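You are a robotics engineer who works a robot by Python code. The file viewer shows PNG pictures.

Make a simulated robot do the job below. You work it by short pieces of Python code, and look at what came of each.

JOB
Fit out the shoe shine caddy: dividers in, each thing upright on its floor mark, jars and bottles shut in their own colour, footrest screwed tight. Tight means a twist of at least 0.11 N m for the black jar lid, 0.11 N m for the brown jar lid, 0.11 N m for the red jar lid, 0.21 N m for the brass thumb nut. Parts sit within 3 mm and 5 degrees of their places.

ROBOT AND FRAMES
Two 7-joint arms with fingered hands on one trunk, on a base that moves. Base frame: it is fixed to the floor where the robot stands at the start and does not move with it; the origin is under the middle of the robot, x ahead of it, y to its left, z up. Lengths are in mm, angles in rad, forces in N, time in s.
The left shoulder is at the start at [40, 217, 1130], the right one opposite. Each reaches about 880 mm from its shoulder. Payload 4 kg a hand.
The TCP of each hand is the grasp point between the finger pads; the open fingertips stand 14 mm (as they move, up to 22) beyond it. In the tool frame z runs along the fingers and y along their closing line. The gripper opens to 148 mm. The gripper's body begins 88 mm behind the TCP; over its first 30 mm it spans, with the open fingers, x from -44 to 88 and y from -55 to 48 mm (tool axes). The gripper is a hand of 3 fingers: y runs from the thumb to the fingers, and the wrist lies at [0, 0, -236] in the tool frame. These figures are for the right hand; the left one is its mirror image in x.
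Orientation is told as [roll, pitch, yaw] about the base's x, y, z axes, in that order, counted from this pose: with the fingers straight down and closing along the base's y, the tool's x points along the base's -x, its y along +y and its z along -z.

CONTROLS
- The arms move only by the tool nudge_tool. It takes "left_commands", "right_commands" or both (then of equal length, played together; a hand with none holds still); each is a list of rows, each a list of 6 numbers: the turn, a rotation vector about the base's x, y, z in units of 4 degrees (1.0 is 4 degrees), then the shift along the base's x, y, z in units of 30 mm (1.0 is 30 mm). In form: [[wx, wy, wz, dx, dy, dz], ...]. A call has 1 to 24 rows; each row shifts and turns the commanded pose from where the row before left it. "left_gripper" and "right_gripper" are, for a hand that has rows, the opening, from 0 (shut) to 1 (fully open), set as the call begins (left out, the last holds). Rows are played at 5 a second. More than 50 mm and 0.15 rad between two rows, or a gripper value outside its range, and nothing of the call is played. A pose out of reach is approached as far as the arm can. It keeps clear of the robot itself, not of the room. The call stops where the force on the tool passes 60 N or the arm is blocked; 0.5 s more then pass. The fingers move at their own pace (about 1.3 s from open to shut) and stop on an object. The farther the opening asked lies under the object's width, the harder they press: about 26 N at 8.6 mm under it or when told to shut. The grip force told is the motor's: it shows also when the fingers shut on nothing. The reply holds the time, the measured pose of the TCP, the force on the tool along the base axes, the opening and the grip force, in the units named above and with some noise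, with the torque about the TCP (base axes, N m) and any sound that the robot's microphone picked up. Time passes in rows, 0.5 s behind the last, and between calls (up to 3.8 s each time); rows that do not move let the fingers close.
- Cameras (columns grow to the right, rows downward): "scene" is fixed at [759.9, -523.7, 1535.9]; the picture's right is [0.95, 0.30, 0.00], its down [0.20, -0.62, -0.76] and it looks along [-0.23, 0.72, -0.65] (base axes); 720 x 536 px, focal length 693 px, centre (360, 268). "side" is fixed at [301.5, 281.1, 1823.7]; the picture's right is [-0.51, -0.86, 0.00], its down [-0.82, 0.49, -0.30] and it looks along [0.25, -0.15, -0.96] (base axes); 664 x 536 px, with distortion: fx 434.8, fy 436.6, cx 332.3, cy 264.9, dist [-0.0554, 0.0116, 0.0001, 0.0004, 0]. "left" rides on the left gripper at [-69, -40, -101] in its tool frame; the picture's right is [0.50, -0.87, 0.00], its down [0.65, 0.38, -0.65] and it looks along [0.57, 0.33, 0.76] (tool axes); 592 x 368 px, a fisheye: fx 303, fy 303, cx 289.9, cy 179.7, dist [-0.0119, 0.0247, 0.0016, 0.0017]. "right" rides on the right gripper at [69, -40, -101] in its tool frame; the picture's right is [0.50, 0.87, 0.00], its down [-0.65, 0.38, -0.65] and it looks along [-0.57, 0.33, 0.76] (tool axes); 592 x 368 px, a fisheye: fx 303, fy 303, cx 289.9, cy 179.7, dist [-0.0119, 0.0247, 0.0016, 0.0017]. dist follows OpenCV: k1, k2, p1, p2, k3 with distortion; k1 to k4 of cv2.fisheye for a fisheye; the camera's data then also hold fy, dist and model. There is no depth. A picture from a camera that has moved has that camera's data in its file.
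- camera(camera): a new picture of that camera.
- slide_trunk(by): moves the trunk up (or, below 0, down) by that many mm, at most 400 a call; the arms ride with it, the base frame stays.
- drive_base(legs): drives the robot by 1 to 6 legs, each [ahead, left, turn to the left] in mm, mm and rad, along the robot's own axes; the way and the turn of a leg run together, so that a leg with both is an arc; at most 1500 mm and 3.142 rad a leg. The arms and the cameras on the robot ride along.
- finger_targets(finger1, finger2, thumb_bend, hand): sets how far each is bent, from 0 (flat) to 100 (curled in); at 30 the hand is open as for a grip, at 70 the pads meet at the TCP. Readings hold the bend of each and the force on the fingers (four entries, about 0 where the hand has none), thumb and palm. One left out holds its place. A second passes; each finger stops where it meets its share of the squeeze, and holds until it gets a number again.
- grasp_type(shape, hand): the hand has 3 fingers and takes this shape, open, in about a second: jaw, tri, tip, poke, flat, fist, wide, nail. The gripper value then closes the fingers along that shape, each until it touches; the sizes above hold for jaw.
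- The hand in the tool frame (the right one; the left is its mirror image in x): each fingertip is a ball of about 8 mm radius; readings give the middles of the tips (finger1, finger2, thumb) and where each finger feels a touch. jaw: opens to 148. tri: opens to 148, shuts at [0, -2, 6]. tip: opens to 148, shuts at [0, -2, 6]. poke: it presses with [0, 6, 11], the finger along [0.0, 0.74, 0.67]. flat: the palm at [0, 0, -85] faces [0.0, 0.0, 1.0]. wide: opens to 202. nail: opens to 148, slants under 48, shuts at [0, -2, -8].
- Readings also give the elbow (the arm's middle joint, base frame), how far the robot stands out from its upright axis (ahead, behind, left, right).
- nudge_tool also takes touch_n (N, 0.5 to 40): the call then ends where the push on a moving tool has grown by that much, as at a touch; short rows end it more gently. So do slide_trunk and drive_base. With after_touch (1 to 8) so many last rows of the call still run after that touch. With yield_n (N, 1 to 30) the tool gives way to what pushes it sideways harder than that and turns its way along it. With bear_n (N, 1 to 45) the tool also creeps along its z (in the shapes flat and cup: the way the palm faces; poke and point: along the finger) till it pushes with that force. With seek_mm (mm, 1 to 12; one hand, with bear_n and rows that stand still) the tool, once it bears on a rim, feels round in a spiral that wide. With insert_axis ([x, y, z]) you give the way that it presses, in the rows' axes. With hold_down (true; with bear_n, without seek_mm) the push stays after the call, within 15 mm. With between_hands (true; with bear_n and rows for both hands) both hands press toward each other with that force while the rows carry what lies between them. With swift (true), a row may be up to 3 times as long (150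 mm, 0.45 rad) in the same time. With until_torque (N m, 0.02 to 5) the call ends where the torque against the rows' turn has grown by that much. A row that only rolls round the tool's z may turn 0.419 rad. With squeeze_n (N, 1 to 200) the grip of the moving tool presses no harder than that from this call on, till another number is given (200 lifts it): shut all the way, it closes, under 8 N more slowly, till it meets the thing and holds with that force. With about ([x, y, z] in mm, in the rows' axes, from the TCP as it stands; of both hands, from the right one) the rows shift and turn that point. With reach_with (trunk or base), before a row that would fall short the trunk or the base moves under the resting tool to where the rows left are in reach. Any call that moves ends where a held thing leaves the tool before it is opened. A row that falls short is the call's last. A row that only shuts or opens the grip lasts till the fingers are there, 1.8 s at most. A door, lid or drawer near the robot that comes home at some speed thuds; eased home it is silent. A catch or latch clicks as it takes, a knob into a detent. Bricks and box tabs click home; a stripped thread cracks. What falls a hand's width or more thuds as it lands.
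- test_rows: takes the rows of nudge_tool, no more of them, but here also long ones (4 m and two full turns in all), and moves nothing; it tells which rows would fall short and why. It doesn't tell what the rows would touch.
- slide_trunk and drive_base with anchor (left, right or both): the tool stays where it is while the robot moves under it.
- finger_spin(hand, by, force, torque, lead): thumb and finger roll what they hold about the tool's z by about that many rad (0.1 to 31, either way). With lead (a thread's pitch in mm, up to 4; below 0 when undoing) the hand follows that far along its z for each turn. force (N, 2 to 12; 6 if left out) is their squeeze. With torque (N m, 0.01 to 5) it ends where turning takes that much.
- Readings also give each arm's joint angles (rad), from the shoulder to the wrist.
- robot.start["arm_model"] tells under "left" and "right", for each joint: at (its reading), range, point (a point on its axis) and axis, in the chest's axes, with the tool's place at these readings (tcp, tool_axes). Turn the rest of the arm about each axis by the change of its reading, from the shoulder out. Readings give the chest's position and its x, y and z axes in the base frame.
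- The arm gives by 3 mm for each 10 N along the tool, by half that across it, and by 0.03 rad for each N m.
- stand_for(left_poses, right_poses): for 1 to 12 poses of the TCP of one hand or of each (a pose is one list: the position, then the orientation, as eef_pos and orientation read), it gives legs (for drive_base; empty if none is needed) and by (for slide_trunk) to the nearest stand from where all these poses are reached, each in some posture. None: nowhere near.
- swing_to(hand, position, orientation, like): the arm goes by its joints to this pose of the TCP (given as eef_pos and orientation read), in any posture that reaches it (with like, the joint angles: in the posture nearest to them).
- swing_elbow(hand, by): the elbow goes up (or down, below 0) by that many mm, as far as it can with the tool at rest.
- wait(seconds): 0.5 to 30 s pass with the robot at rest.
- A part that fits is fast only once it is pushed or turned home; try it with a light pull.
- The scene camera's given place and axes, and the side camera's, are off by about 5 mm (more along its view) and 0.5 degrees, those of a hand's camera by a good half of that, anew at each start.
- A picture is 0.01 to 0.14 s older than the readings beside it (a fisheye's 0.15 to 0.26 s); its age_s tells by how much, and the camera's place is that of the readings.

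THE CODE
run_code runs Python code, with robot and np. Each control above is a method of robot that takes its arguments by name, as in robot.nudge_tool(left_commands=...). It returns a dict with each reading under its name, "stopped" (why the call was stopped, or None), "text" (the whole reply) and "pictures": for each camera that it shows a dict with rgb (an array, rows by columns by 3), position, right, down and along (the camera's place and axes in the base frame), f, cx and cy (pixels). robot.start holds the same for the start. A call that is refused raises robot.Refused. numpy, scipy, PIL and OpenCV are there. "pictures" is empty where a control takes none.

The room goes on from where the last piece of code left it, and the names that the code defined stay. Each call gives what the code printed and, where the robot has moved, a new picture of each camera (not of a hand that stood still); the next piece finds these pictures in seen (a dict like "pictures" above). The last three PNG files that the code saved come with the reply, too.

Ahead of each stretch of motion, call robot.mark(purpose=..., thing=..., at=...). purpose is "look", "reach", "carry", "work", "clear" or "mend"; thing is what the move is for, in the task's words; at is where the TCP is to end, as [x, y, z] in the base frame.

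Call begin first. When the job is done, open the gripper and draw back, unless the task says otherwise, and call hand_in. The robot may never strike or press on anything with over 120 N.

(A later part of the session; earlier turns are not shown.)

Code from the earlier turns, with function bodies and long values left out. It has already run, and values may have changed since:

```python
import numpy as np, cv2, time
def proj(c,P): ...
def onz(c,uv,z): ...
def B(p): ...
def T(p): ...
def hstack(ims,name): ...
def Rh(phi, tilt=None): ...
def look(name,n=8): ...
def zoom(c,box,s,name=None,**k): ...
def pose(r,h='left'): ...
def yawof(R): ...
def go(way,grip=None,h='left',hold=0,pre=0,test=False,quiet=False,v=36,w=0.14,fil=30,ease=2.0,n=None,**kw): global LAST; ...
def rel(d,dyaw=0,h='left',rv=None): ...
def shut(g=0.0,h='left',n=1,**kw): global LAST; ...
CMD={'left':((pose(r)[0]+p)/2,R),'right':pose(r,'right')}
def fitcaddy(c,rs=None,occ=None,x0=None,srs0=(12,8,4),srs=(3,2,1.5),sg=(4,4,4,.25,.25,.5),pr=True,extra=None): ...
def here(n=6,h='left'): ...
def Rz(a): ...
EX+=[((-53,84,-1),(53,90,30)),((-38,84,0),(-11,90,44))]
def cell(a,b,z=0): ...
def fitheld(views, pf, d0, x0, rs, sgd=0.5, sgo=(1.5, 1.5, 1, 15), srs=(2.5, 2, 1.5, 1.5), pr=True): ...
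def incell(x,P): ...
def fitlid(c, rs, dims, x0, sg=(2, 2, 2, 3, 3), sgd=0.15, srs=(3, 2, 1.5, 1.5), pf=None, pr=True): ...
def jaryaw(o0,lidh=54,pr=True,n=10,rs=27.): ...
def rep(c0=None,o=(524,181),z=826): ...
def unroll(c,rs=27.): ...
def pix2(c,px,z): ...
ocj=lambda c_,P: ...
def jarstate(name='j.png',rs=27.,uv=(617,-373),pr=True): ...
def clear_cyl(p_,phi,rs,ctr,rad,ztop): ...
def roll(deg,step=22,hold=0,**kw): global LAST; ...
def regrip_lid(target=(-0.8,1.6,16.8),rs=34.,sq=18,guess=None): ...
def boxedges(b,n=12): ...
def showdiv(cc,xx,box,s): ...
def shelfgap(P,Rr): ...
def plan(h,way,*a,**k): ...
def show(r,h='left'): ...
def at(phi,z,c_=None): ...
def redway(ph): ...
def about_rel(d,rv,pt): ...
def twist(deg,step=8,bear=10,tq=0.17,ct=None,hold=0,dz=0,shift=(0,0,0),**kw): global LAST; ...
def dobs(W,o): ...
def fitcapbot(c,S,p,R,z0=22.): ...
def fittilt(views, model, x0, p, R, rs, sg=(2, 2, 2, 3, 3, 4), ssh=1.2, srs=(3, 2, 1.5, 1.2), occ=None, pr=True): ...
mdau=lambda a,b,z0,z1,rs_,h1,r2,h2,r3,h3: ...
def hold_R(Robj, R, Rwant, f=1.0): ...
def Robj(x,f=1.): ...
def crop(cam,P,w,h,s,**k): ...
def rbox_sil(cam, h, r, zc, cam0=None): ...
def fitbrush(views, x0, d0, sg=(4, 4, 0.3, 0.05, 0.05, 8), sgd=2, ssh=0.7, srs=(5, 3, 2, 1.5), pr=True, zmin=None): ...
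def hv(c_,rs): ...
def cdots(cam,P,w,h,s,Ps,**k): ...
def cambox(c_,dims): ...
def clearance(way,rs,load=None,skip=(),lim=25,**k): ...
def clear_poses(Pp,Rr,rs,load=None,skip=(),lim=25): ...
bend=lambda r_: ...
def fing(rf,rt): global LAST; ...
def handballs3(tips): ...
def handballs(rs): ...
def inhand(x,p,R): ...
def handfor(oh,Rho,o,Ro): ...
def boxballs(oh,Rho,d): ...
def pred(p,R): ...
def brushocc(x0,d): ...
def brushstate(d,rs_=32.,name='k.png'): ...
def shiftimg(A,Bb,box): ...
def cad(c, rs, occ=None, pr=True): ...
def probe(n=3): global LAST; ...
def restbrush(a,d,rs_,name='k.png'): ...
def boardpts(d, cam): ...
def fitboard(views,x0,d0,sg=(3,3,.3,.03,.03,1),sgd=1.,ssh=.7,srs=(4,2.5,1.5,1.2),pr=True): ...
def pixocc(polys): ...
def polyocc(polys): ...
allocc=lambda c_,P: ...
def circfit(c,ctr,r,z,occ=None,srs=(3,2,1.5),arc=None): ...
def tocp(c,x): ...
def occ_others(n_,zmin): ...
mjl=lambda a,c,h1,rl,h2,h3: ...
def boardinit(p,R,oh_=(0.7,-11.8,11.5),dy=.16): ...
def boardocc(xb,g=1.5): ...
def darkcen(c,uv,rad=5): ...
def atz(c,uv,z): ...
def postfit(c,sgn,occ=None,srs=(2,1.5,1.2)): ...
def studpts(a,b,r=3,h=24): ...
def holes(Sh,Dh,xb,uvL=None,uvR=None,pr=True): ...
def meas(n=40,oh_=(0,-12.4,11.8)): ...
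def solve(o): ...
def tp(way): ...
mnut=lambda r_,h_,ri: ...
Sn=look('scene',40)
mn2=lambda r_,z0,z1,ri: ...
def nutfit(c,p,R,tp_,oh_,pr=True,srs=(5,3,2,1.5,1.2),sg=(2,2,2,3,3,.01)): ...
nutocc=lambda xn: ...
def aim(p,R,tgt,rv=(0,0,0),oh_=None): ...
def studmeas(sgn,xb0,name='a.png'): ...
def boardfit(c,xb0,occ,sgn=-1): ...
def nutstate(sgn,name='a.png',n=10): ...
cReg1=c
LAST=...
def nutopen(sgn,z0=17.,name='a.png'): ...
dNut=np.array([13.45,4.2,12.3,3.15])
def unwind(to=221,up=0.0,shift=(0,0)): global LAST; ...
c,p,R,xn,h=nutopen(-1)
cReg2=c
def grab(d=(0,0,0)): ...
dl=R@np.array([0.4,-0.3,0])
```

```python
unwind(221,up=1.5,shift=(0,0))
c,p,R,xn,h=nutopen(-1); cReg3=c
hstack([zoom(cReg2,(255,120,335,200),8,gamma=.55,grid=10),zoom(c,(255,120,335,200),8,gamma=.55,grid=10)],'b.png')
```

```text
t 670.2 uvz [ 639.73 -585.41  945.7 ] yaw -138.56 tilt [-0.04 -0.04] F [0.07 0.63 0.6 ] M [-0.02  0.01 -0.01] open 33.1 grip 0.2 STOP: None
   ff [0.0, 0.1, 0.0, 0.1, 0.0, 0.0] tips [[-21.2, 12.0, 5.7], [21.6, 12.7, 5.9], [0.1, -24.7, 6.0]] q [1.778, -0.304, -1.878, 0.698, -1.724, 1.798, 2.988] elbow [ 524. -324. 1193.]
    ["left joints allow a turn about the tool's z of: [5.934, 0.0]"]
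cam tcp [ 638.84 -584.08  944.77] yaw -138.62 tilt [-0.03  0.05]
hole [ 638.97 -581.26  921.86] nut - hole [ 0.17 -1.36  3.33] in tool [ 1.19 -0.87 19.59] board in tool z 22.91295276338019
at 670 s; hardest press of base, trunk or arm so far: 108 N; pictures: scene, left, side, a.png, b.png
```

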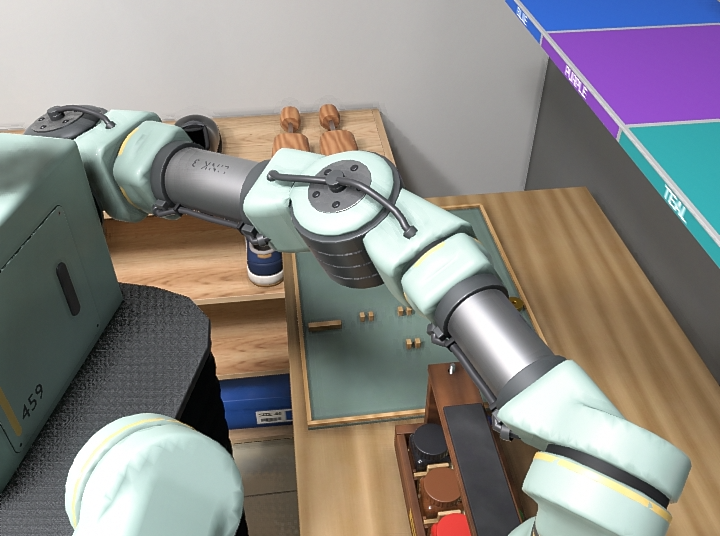

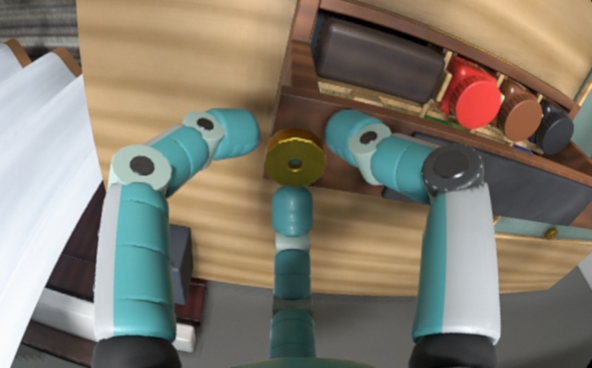

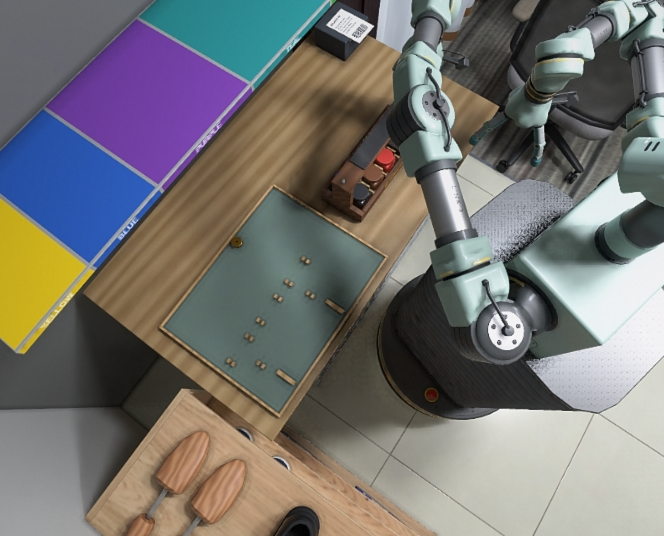

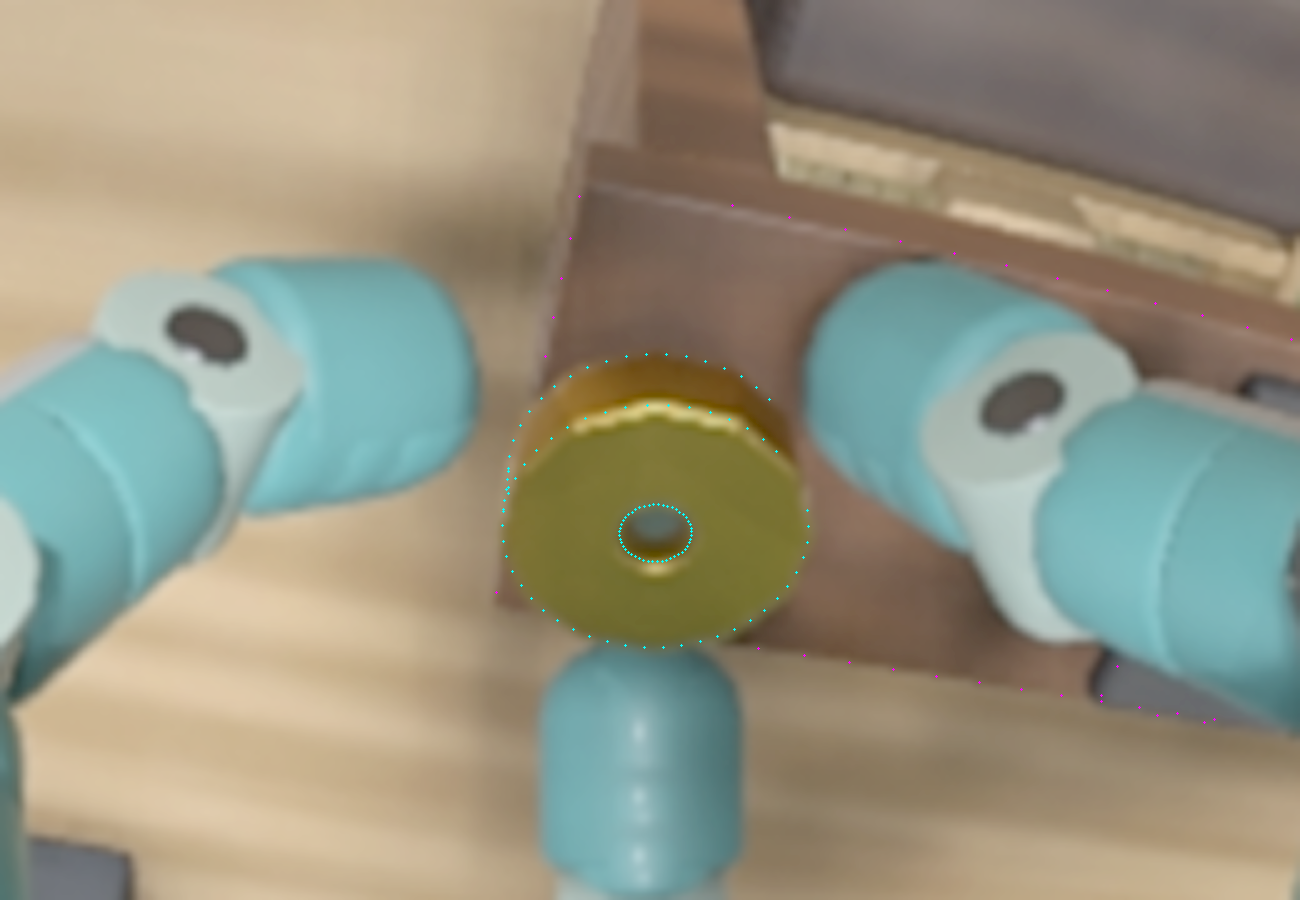

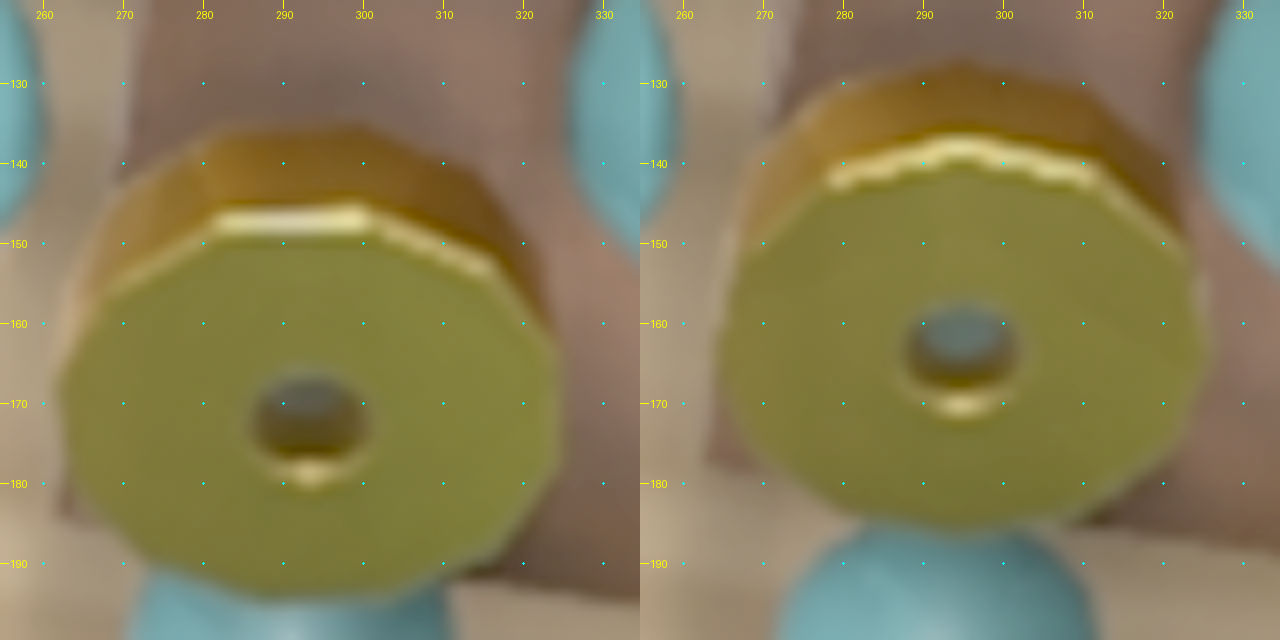

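```python
def stroke(sgn,xn,p,R,step=19,tq=.10,zt=16.5,deg=332):
    t=R.T@(xn[:3]-p); dl=R@np.array([t[0]-.8,t[1]-.2,0]); dl[2]=zt-t[2]; print('adjust',dl)
    assert np.abs(dl).max()<4.5
    go([rel(dl)],n=1,grip=0.0,hold=4,squeeze_n=200,quiet=True) if np.abs(dl).max()<1.2 else (go([rel(dl)],n=1,quiet=True),shut(0.0,n=3,squeeze_n=200))
    return twist(deg,step=step,bear=0,tq=tq)
for it in range(2):
    r=stroke(-1,xn,p,R)
    if r['stopped']: break
    unwind(221,up=-0.9)
    c,p,R,xn,h=nutopen(-1)
```

```text
adjust [-0.42  1.06 -3.09]
t 672.6 uvz [ 638.26 -582.41  941.3 ] yaw -138.62 tilt [0.04 0.04] F [0.54 3.28 0.4 ] M [ 0.01 -0.    0.03] open 22.8 grip 26.2 STOP: None
   ff [22.7, 22.7, 0.1, 0.1, 24.0, 0.0] tips [[-15.2, 9.7, 4.9], [19.1, 8.7, 5.6], [0.1, -15.6, 5.0]] q [1.775, -0.295, -1.878, 0.721, -1.726, 1.785, 3.005] elbow [ 526. -321. 1194.]
    ["left joints allow a turn about the tool's z of: [5.934, 0.0]", 'left_touch: [[-11.3, 6.0, 4.9], [14.1, 8.0, 6.9], [-0.5, -12.1, 5.5]]']
t 676.8 uvz [ 638.63 -582.8   940.8 ] yaw -110.83 tilt [-0.03  0.25] F [-0.16  4.16 -0.2 ] M [ 0.08 -0.09  0.02] open 22.7 grip 25.7 STOP: None
   ff [22.6, 24.4, 0.0, 0.0, 21.6, 0.1] tips [[-15.2, 9.7, 4.9], [17.5, 8.9, 5.6], [0.1, -15.6, 5.0]] q [1.803, -0.312, -1.972, 0.703, -1.604, 1.742, -2.8] elbow [ 520. -326. 1198.]
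    ["left joints allow a turn about the tool's z of: [0.175, -5.76]", 'left_touch: [[-11.8, 5.6, 4.7], [12.9, 9.3, 6.9], [-0.1, -12.7, 4.2]]']
t 682.4 uvz [ 638.19 -583.04  940.1 ] yaw -138.67 tilt [-0.29 -0.1 ] F [ 0.15 -0.62  2.4 ] M [-0.   -0.08  0.03] open 35.1 grip 0.0 STOP: None
   ff [0.1, 2.1, 0.0, 0.1, 0.1, 0.0] tips [[-21.7, 12.0, 5.5], [20.6, 11.6, 6.0], [-0.5, -25.1, 4.8]] q [1.758, -0.297, -1.85, 0.7, -1.763, 1.806, 2.986] elbow [ 526. -323. 1188.]
    ["left joints allow a turn about the tool's z of: [5.934, 0.0]", 'left_touch: [-, [20.0, 12.0, 15.5], -]']
cam tcp [ 640.6  -583.22  940.02] yaw -138.73 tilt [-0.35 -0.02]
hole [ 633.26 -582.07  929.85] nut - hole [ 7.1  -0.77 -5.54] in tool [ 0.14 -0.38 15.71] board in tool z 10.171995238487284
adjust [-0.88  0.01  0.79]
t 688.0 uvz [ 639.09 -586.32  940.7 ] yaw -25.63 tilt [-0.12 -0.39] F [-6.17 -1.65 -0.1 ] M [-0.02  0.01  0.03] open 21.9 grip 26.0 STOP: stopped in row 16 (left hand): the torque grew by the amount asked; the commanded pose is now the measured one
   ff [23.7, 26.6, 0.0, 0.0, 24.7, 0.1] tips [[-9.8, 11.8, 5.0], [21.4, 6.1, 6.0], [-0.6, -16.2, 4.6]] q [1.789, -0.312, -1.948, 0.693, -1.63, 1.747, -1.319] elbow [ 518. -328. 1194.]
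    ["left joints allow a turn about the tool's z of: [1.571, -4.363]", 'left_touch: [[-7.2, 8.8, 5.8], [16.8, 5.4, 6.3], [1.6, -12.2, 4.9]]']
at 688 s; hardest press of base, trunk or arm so far: 108 N; pictures: scene, left, side, a.png
```

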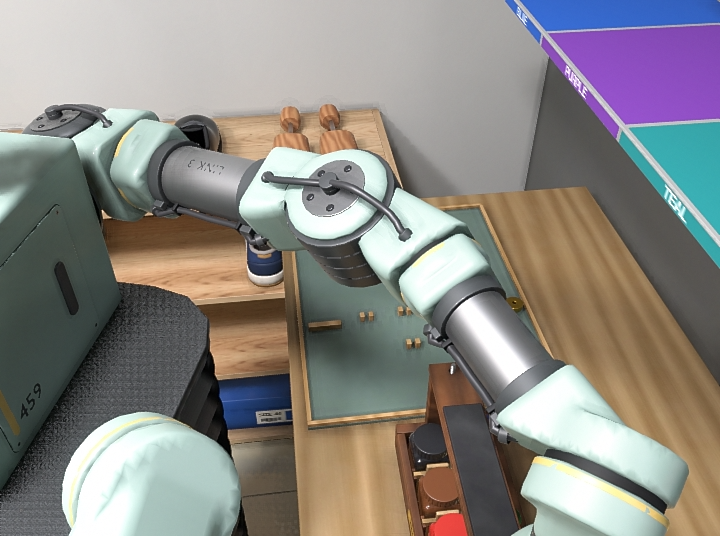

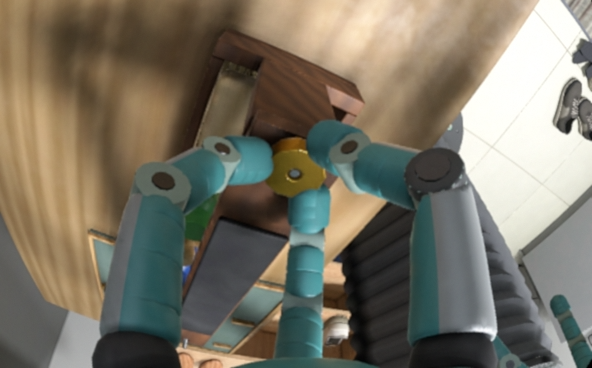

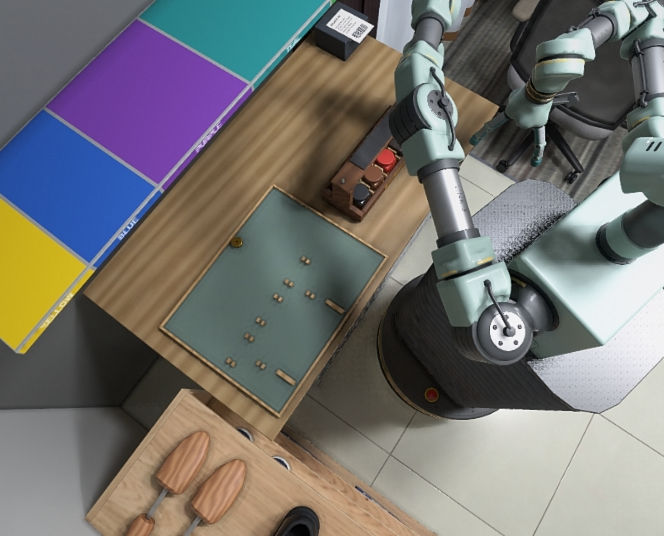

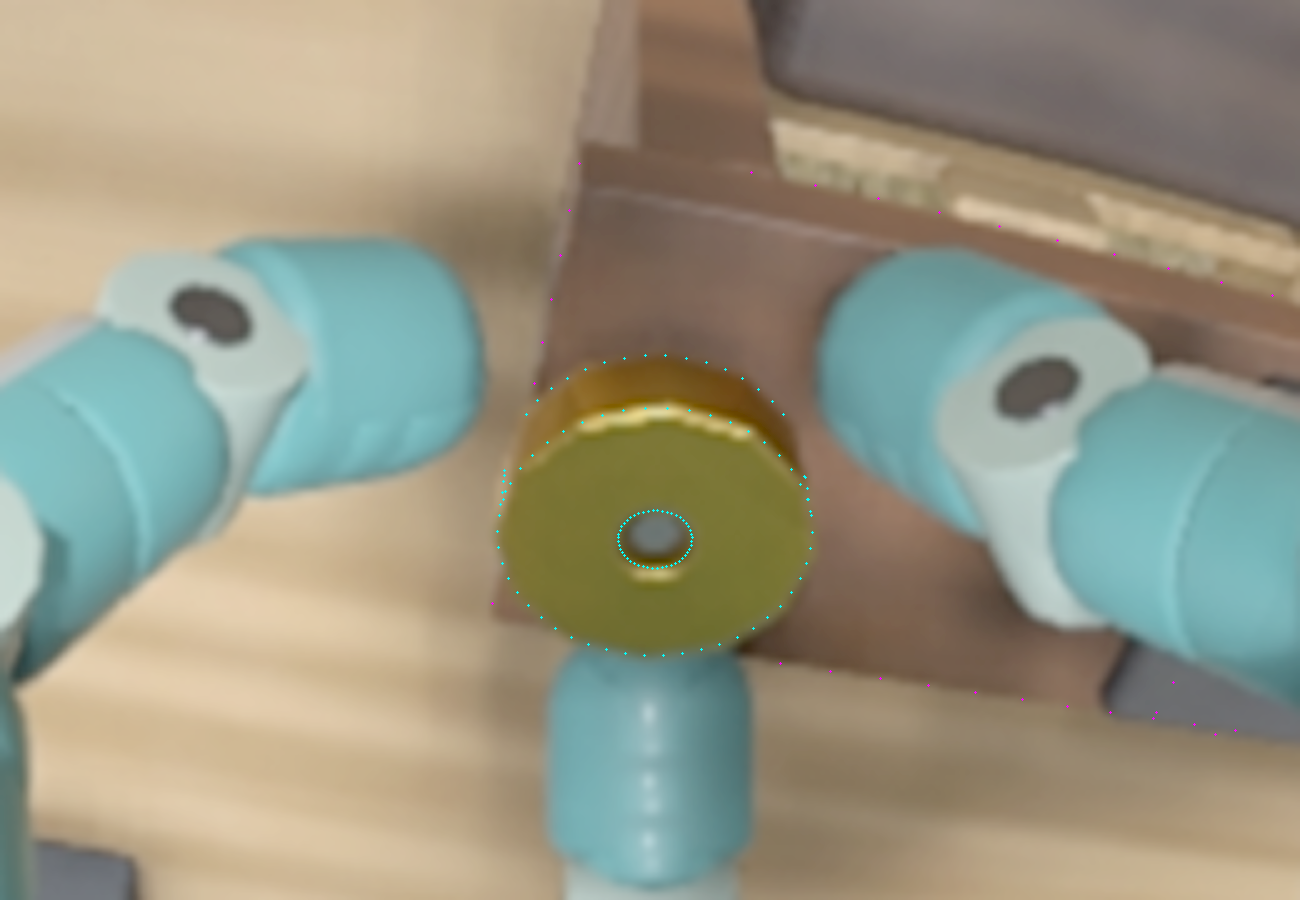

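```python
unwind(221,up=1.0)
c,p,R,xn,h=nutopen(-1); cReg4=c
hstack([zoom(cReg3,(255,120,335,200),8,gamma=.55,grid=10),zoom(c,(255,120,335,200),8,gamma=.55,grid=10)],'b.png')
```

```text
t 693.0 uvz [ 642.02 -585.48  941.1 ] yaw -138.79 tilt [-0.61 -0.61] F [-0.71  1.55  0.3 ] M [0.01 0.   0.01] open 33.9 grip 0.1 STOP: None
   ff [0.0, 0.0, 0.1, 0.0, 1.9, 0.0] tips [[-21.2, 14.0, 6.3], [21.8, 11.4, 5.5], [0.3, -25.7, 5.1]] q [1.773, -0.307, -1.902, 0.677, -1.684, 1.777, 2.971] elbow [ 523. -326. 1190.]
    ["left joints allow a turn about the tool's z of: [5.934, 0.0]", 'left_touch: [-, -, [-0.4, -20.4, 5.8]]']
cam tcp [ 643.35 -584.43  941.75] yaw -138.73 tilt [-0.59 -0.55]
hole [ 637.3  -581.    919.44] nut - hole [ 8.22 -1.04 -2.13] in tool [ 3.55 -0.38 24.4 ] board in tool z 22.31261882882245
at 693 s; hardest press of base, trunk or arm so far: 108 N; pictures: scene, left, side, a.png, b.png
```

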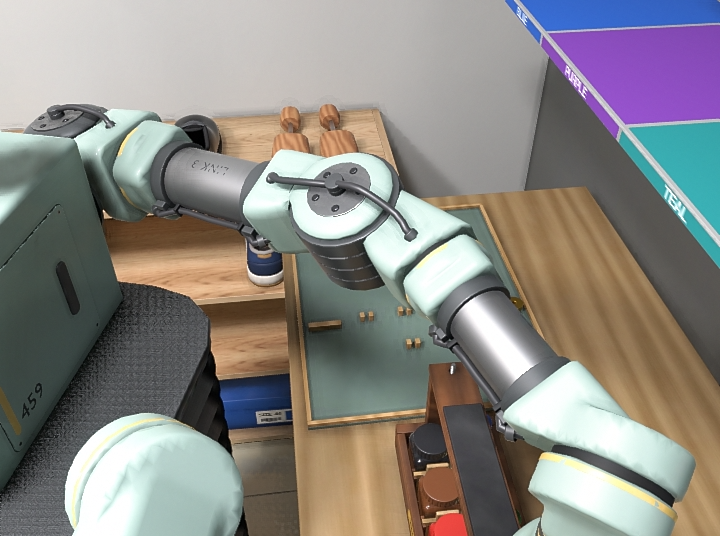

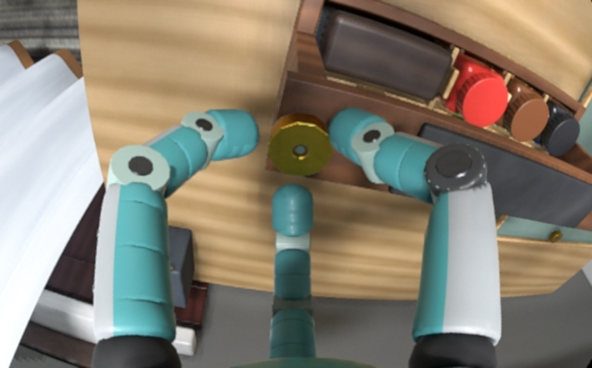

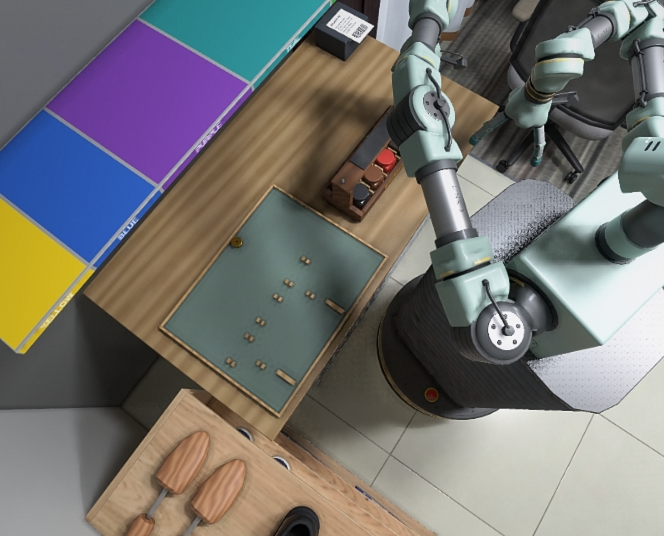

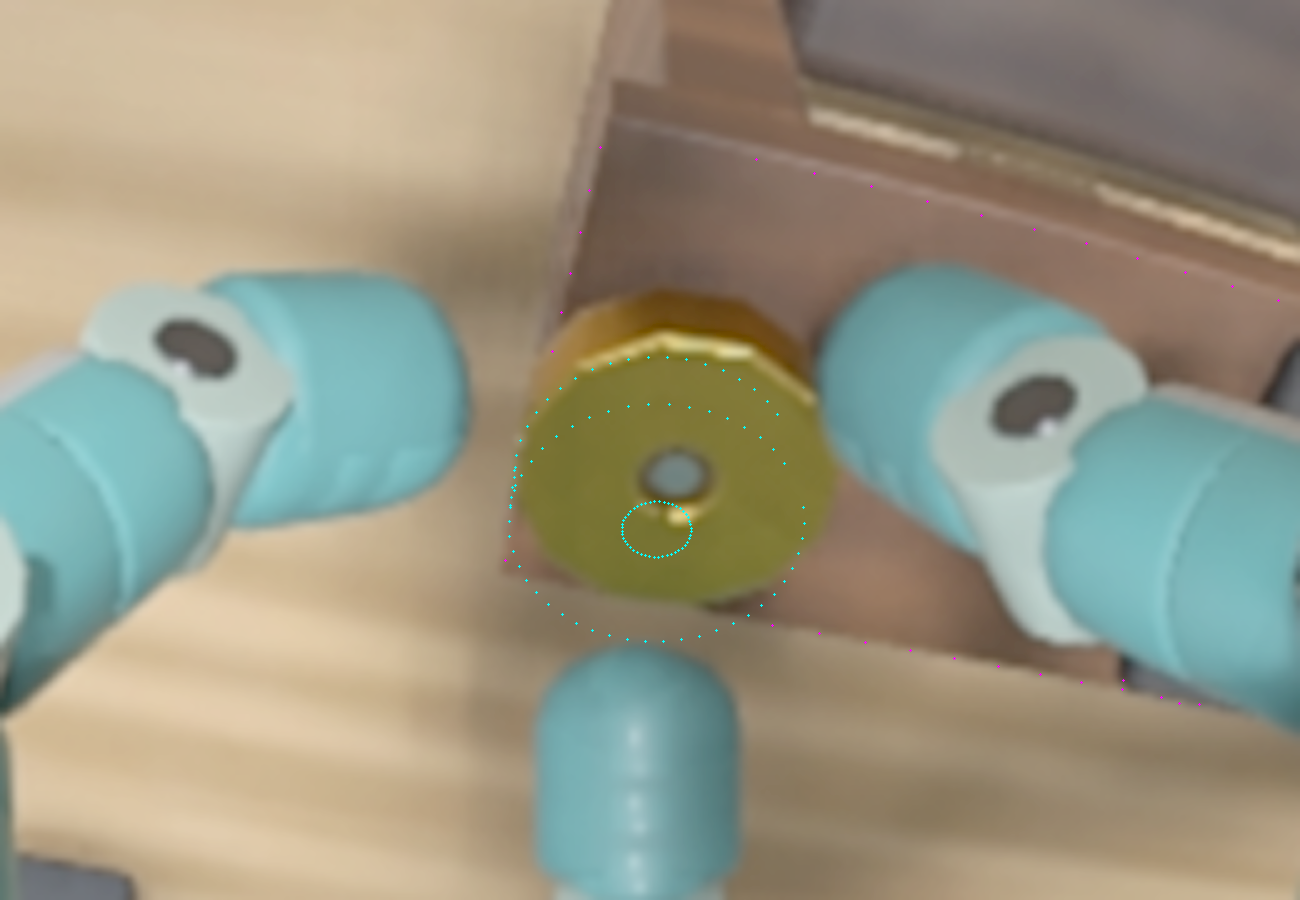

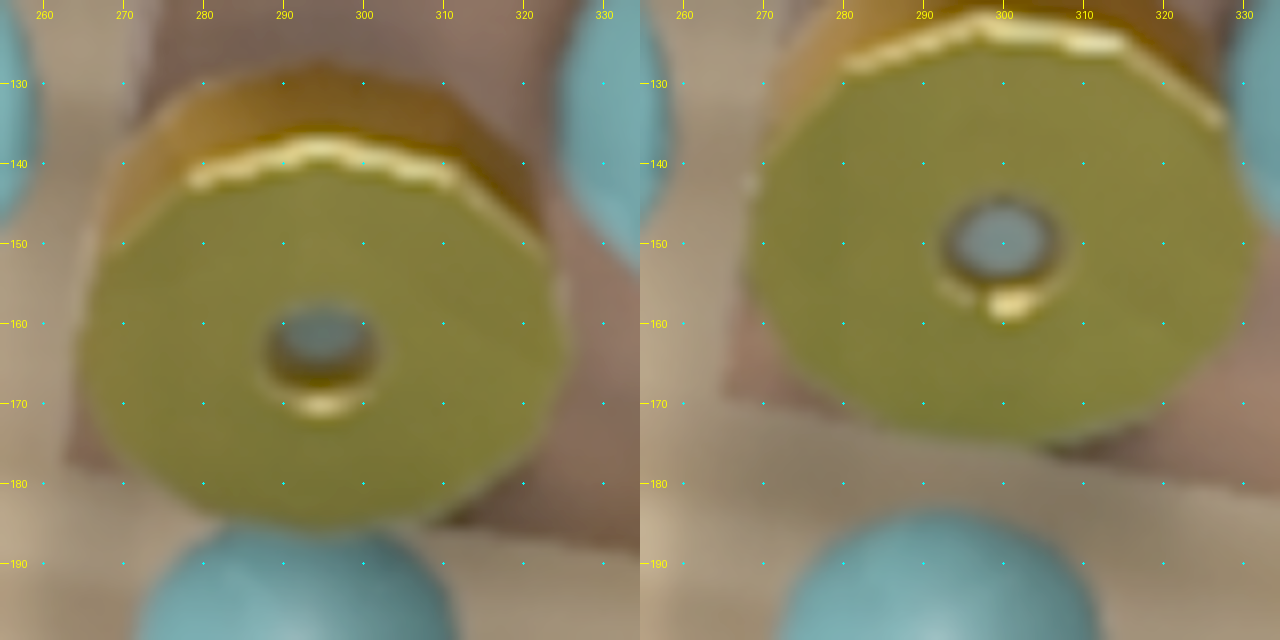

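```python
def nutfind(c,p,R,tp_,ztop,pr=True):
    # start from the brass blob's centre
    im=c['rgb'].astype(float); r_,g_,b_=im[...,0],im[...,1],im[...,2]; m=((g_>1.5*b_+4)&(g_>.78*r_)&(r_>.85*g_)).astype(np.uint8); m[:95]=0; m[215:]=0; m[:,:240]=0; m[:,345:]=0
    m=cv2.morphologyEx(m,cv2.MORPH_OPEN,np.ones((3,3),np.uint8)); n_,lab,st,cen=cv2.connectedComponentsWithStats(m); i=1+st[1:,4].argmax()
    x_,y_,w_,h_=st[i,:4]; P0_=T(onz(c,(x_+w_/2-.5,y_+h_-24.5),ztop)); best=None
    xn,PP=fittilt([c],mn2(*dNut),np.r_[P0_-[0,0,dNut[2]],0,0,0.],p,R,tp_,sg=(3,3,2,.1,.1,.01),srs=(4,3,2,1.5),pr=False)
    if pr: print('blob',st[i],'nut',xn[:3],'in tool',R.T@(xn[:3]-p))
    return xn,PP[0]
tp_=np.array(LAST['left_fingertips'])
xn,PN=nutfind(c,p,R,tp_,936.)
cdots(c,xn[:3],130,90,5,[PN],gamma=.6).save('a.png')
Sq=look('scene',20)
hstack([zoom(Sn,(385,355,500,536),5,gamma=.7),zoom(Sq,(385,355,500,536),5,gamma=.7)],'b.png')
xq,_=fitcaddy(Sq,None,lambda c_,P:(proj(c_,B(P))[:,0]>445)|(P[:,2]>905),extra=EX,srs0=(3,),srs=(2,1.5),sg=(3,3,.3,.05,.05,.5))
xq0,_=fitcaddy(Sn,None,lambda c_,P:(proj(c_,B(P))[:,0]>445)|(P[:,2]>905),extra=EX,srs0=(3,),srs=(2,1.5),sg=(3,3,.3,.05,.05,.5))
```

```text
blob [ 267  122   66   55 2661] nut [ 634.99 -582.71  924.  ] in tool [-4.9  -6.82 17.82]
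edges [93] median px 0.37
caddy [ 639.3  -432.53  792.18   -0.      0.     -1.36] sd [0.24 0.35 0.3  0.05 0.05 0.12]
edges [90] median px 0.40
caddy [ 641.51 -432.43  792.19    0.     -0.     -0.27] sd [0.24 0.3  0.3  0.05 0.05 0.11]
at 693 s; hardest press of base, trunk or arm so far: 108 N; pictures: a.png, b.png
```

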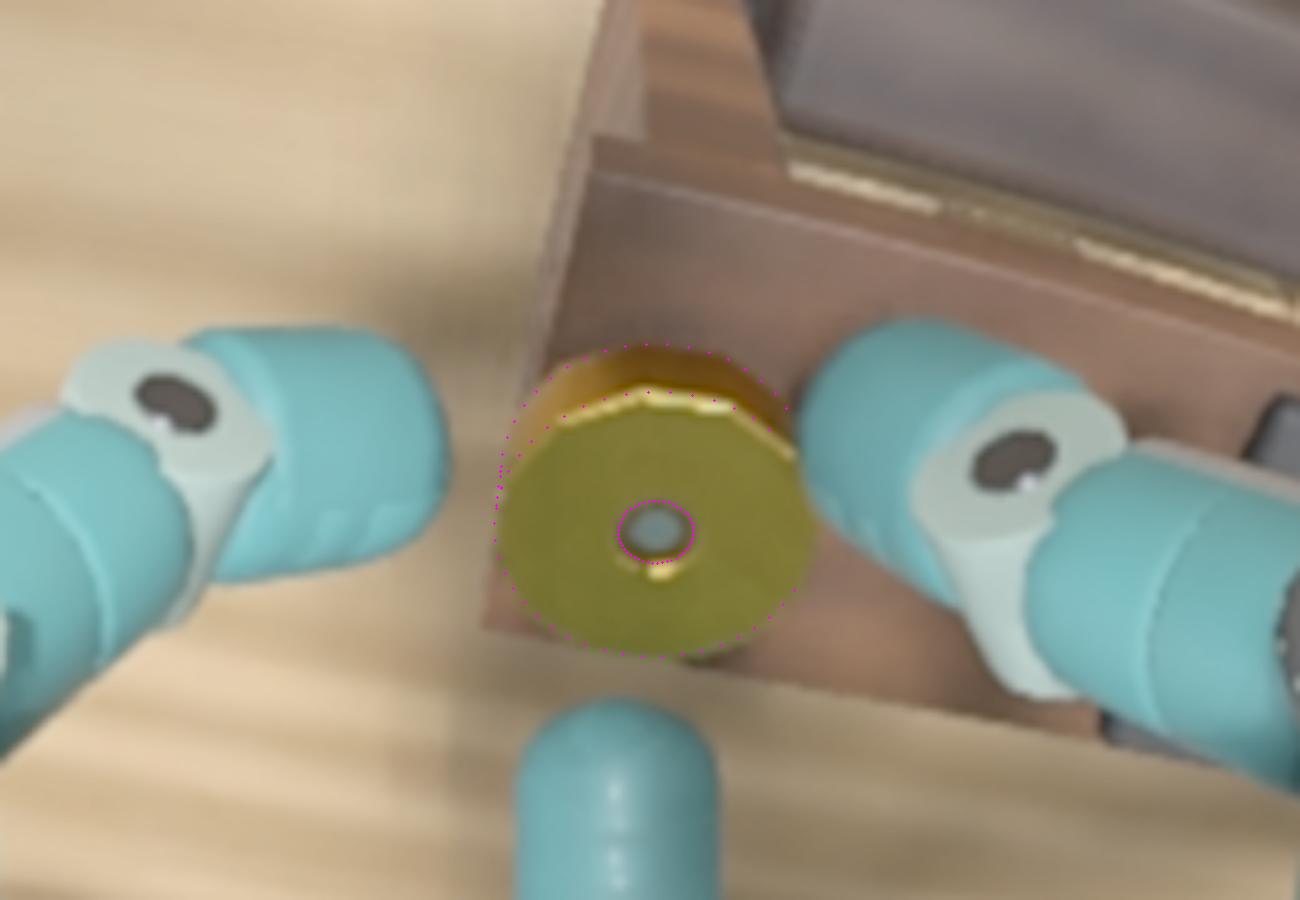

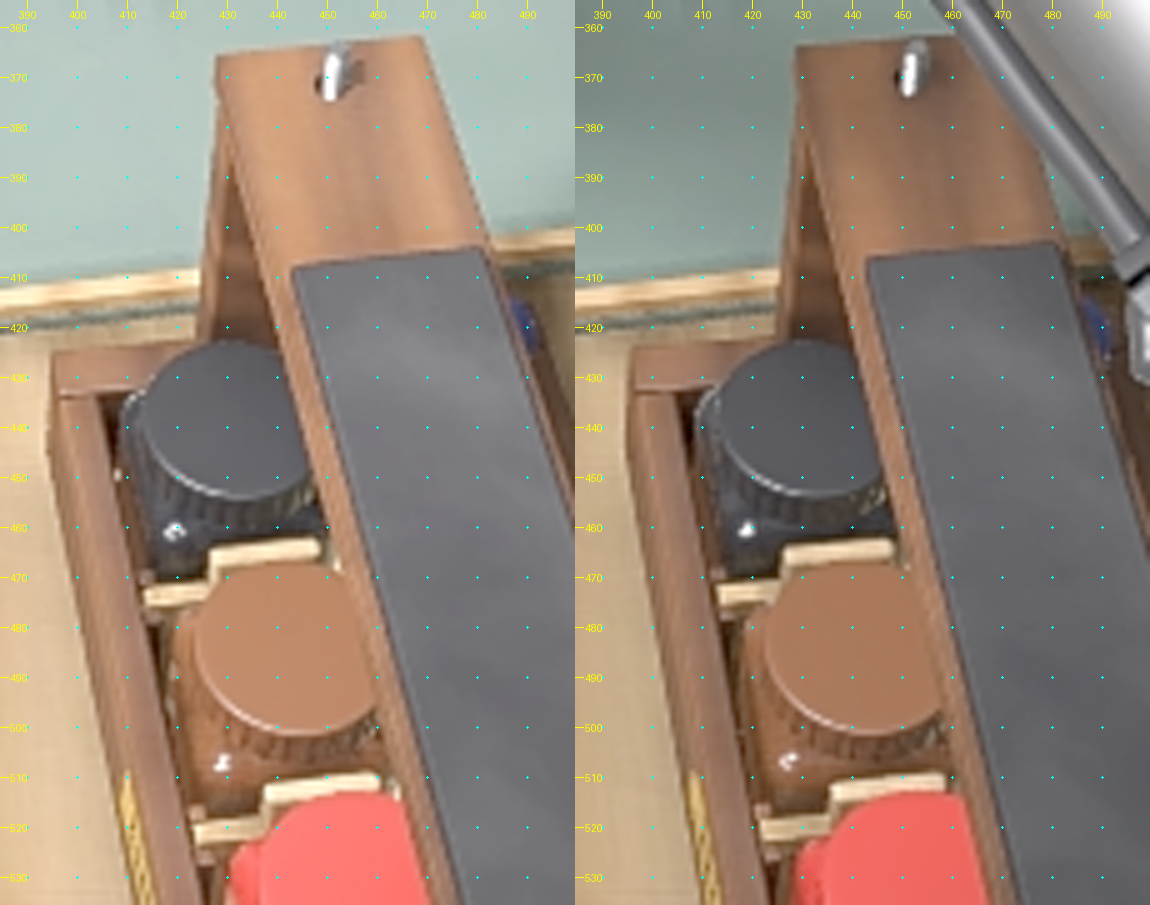

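```python
CMD['left']=(pose(LAST)[0],R)
Rn_=Rh(221); tg=xn[:3]-Rn_@np.array([0.6,0.2,17.4]); d_=tg-p; print(d_)
go([(CMD['left'][0]+d_,Rn_)],n=3,hold=3)
c,p,R=here(12); tp_=np.array(LAST['left_fingertips'])
xn,PN=nutfind(c,p,R,tp_,936.)
def boardhere(c,xn,sgn,yaw):
    tp_=np.array(LAST['left_fingertips']); ho_=hv(c,tp_)[1]; no_=nutocc(xn)
    x0=np.r_[xn[:3]-Rz(yaw)@[0,sgn*152.35,0],0.1,-.1,yaw]; x0[2]=xn[2]-11
    xb,PF=boardfit(c,x0,lambda c_,P:ho_(c_,P)|no_(c_,P),sgn); h=xb[:3]+Robj(xb)@[0,sgn*152.35,9.3]; print('board',xb[:6],'nut - hole',xn[:3]-h); return xb,PF
xb,PF=boardhere(c,xn,-1,-1.4)
cdots(c,xn[:3],130,90,5,[PN,PF],gamma=.6).save('a.png')
```

```text
[-8.94  1.48 -0.35]
t 694.9 uvz [ 632.05 -584.37  939.2 ] yaw -138.79 tilt [ 0.16 -0.01] F [ 0.94 -0.11  1.4 ] M [0.01 0.02 0.  ] open 34.3 grip 0.1 STOP: None
   ff [0.1, 0.9, 0.0, 0.1, 0.0, 0.0] tips [[-21.2, 14.0, 6.3], [21.8, 11.4, 5.5], [0.2, -24.3, 5.5]] q [1.74, -0.276, -1.78, 0.764, -1.852, 1.826, 3.032] elbow [ 530. -322. 1184.]
    ["left joints allow a turn about the tool's z of: [5.934, 0.0]", 'left_touch: [-, [19.4, 11.1, 14.5], -]']
cam tcp [ 632.64 -583.37  939.42] yaw -138.93 tilt [ 0.11 -0.09]
blob [ 263  142   63   49 2309] nut [ 633.52 -582.08  922.38] in tool [ 1.51 -0.43 17.04]
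board [ 630.73 -428.6   918.93    0.15   -0.14   -1.51] nut - hole [ 6.82 -1.17 -5.43]
at 695 s; hardest press of base, trunk or arm so far: 108 N; pictures: scene, left, side, a.png
```

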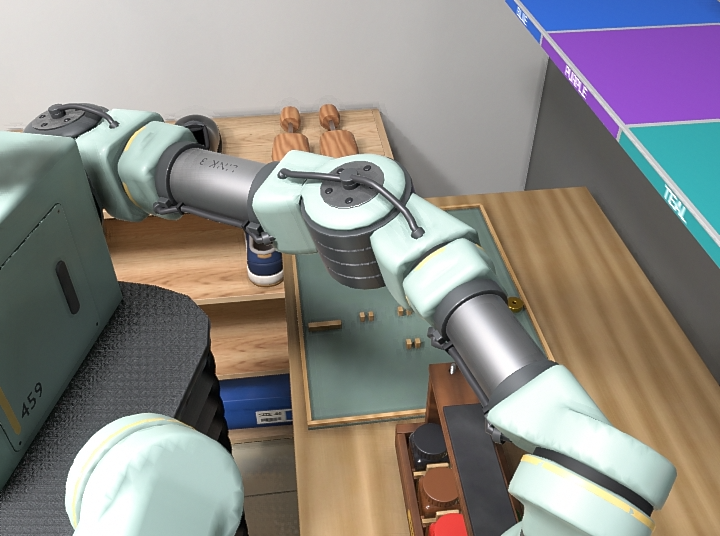

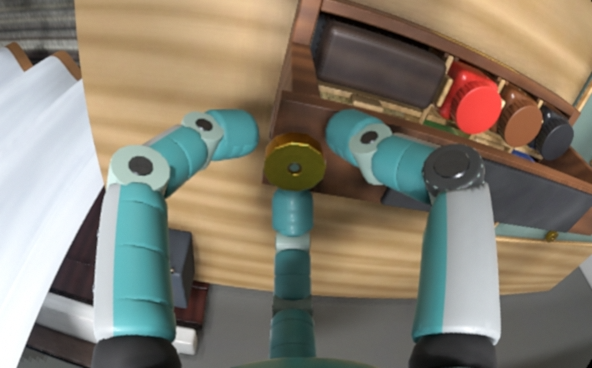

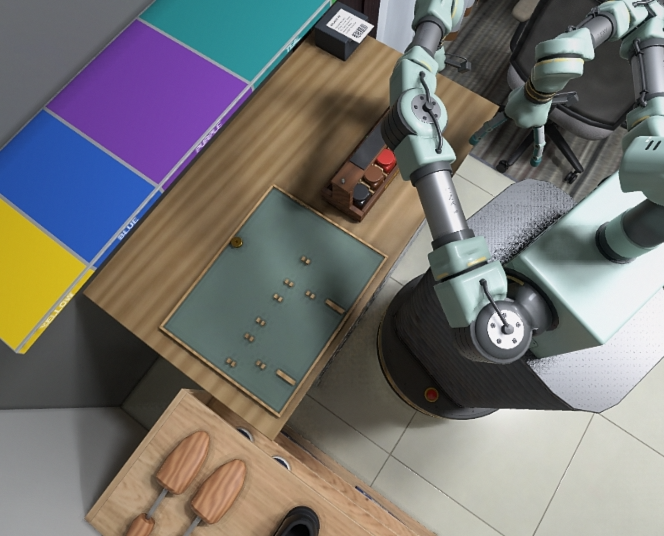

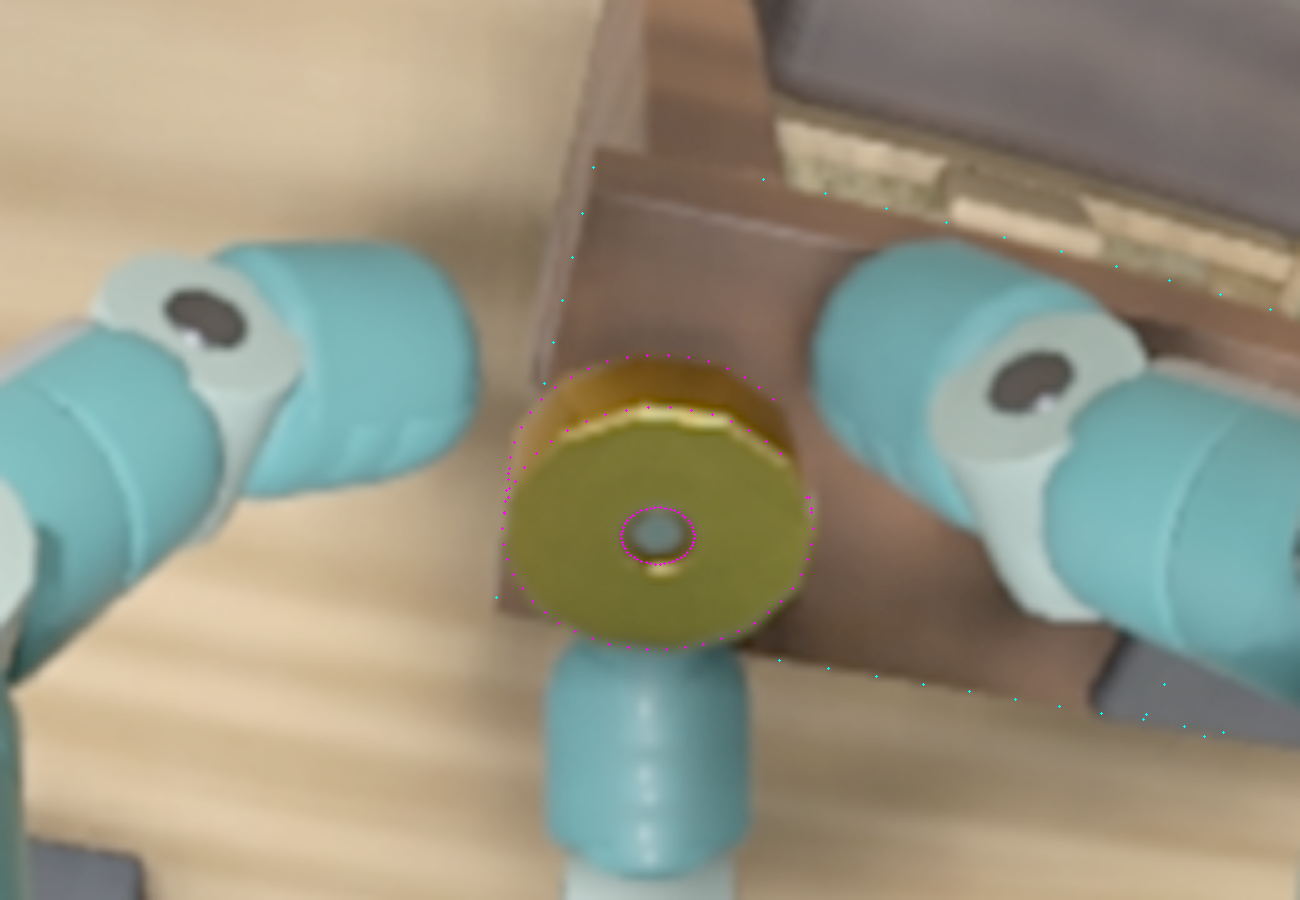

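```python
dl=R@np.array([0.7,-0.5,0]); dl[2]=2.0
go([rel(dl)],n=1,quiet=True)
r=shut(0.0,n=4,squeeze_n=12); print(T(r['left_mean force']))
c,p,R=here(8); tp_=np.array(LAST['left_fingertips']); xn,PN=nutfind(c,p,R,tp_,935.)
cdots(c,xn[:3],130,90,5,[PN],gamma=.6).save('a.png')
```

```text
t 697.0 uvz [ 632.71 -583.9   941.9 ] yaw -138.79 tilt [ 0.16 -0.01] F [-0.24  0.66 -0.3 ] M [ 0.01 -0.02 -0.04] open 22.6 grip 8.6 STOP: None
   ff [6.7, 8.2, 0.0, 0.0, 7.6, 0.1] tips [[-15.0, 8.4, 5.2], [18.9, 11.0, 5.0], [0.0, -16.5, 5.5]] q [1.745, -0.274, -1.78, 0.768, -1.85, 1.829, 3.03] elbow [ 528. -317. 1188.]
    ["left joints allow a turn about the tool's z of: [5.934, 0.0]", 'left_touch: [[-8.8, 7.2, 5.5], [13.8, 8.0, 4.3], [0.7, -11.9, 5.4]]']
[0.26 0.18 0.  ]
cam tcp [ 632.93 -583.07  941.49] yaw -138.85 tilt [ 0.16 -0.11]
blob [ 261  141   62   46 1937] nut [ 639.26 -581.72  915.32] in tool [ 5.63  3.06 26.18]
at 697 s; hardest press of base, trunk or arm so far: 108 N; pictures: scene, left, side, a.png
```

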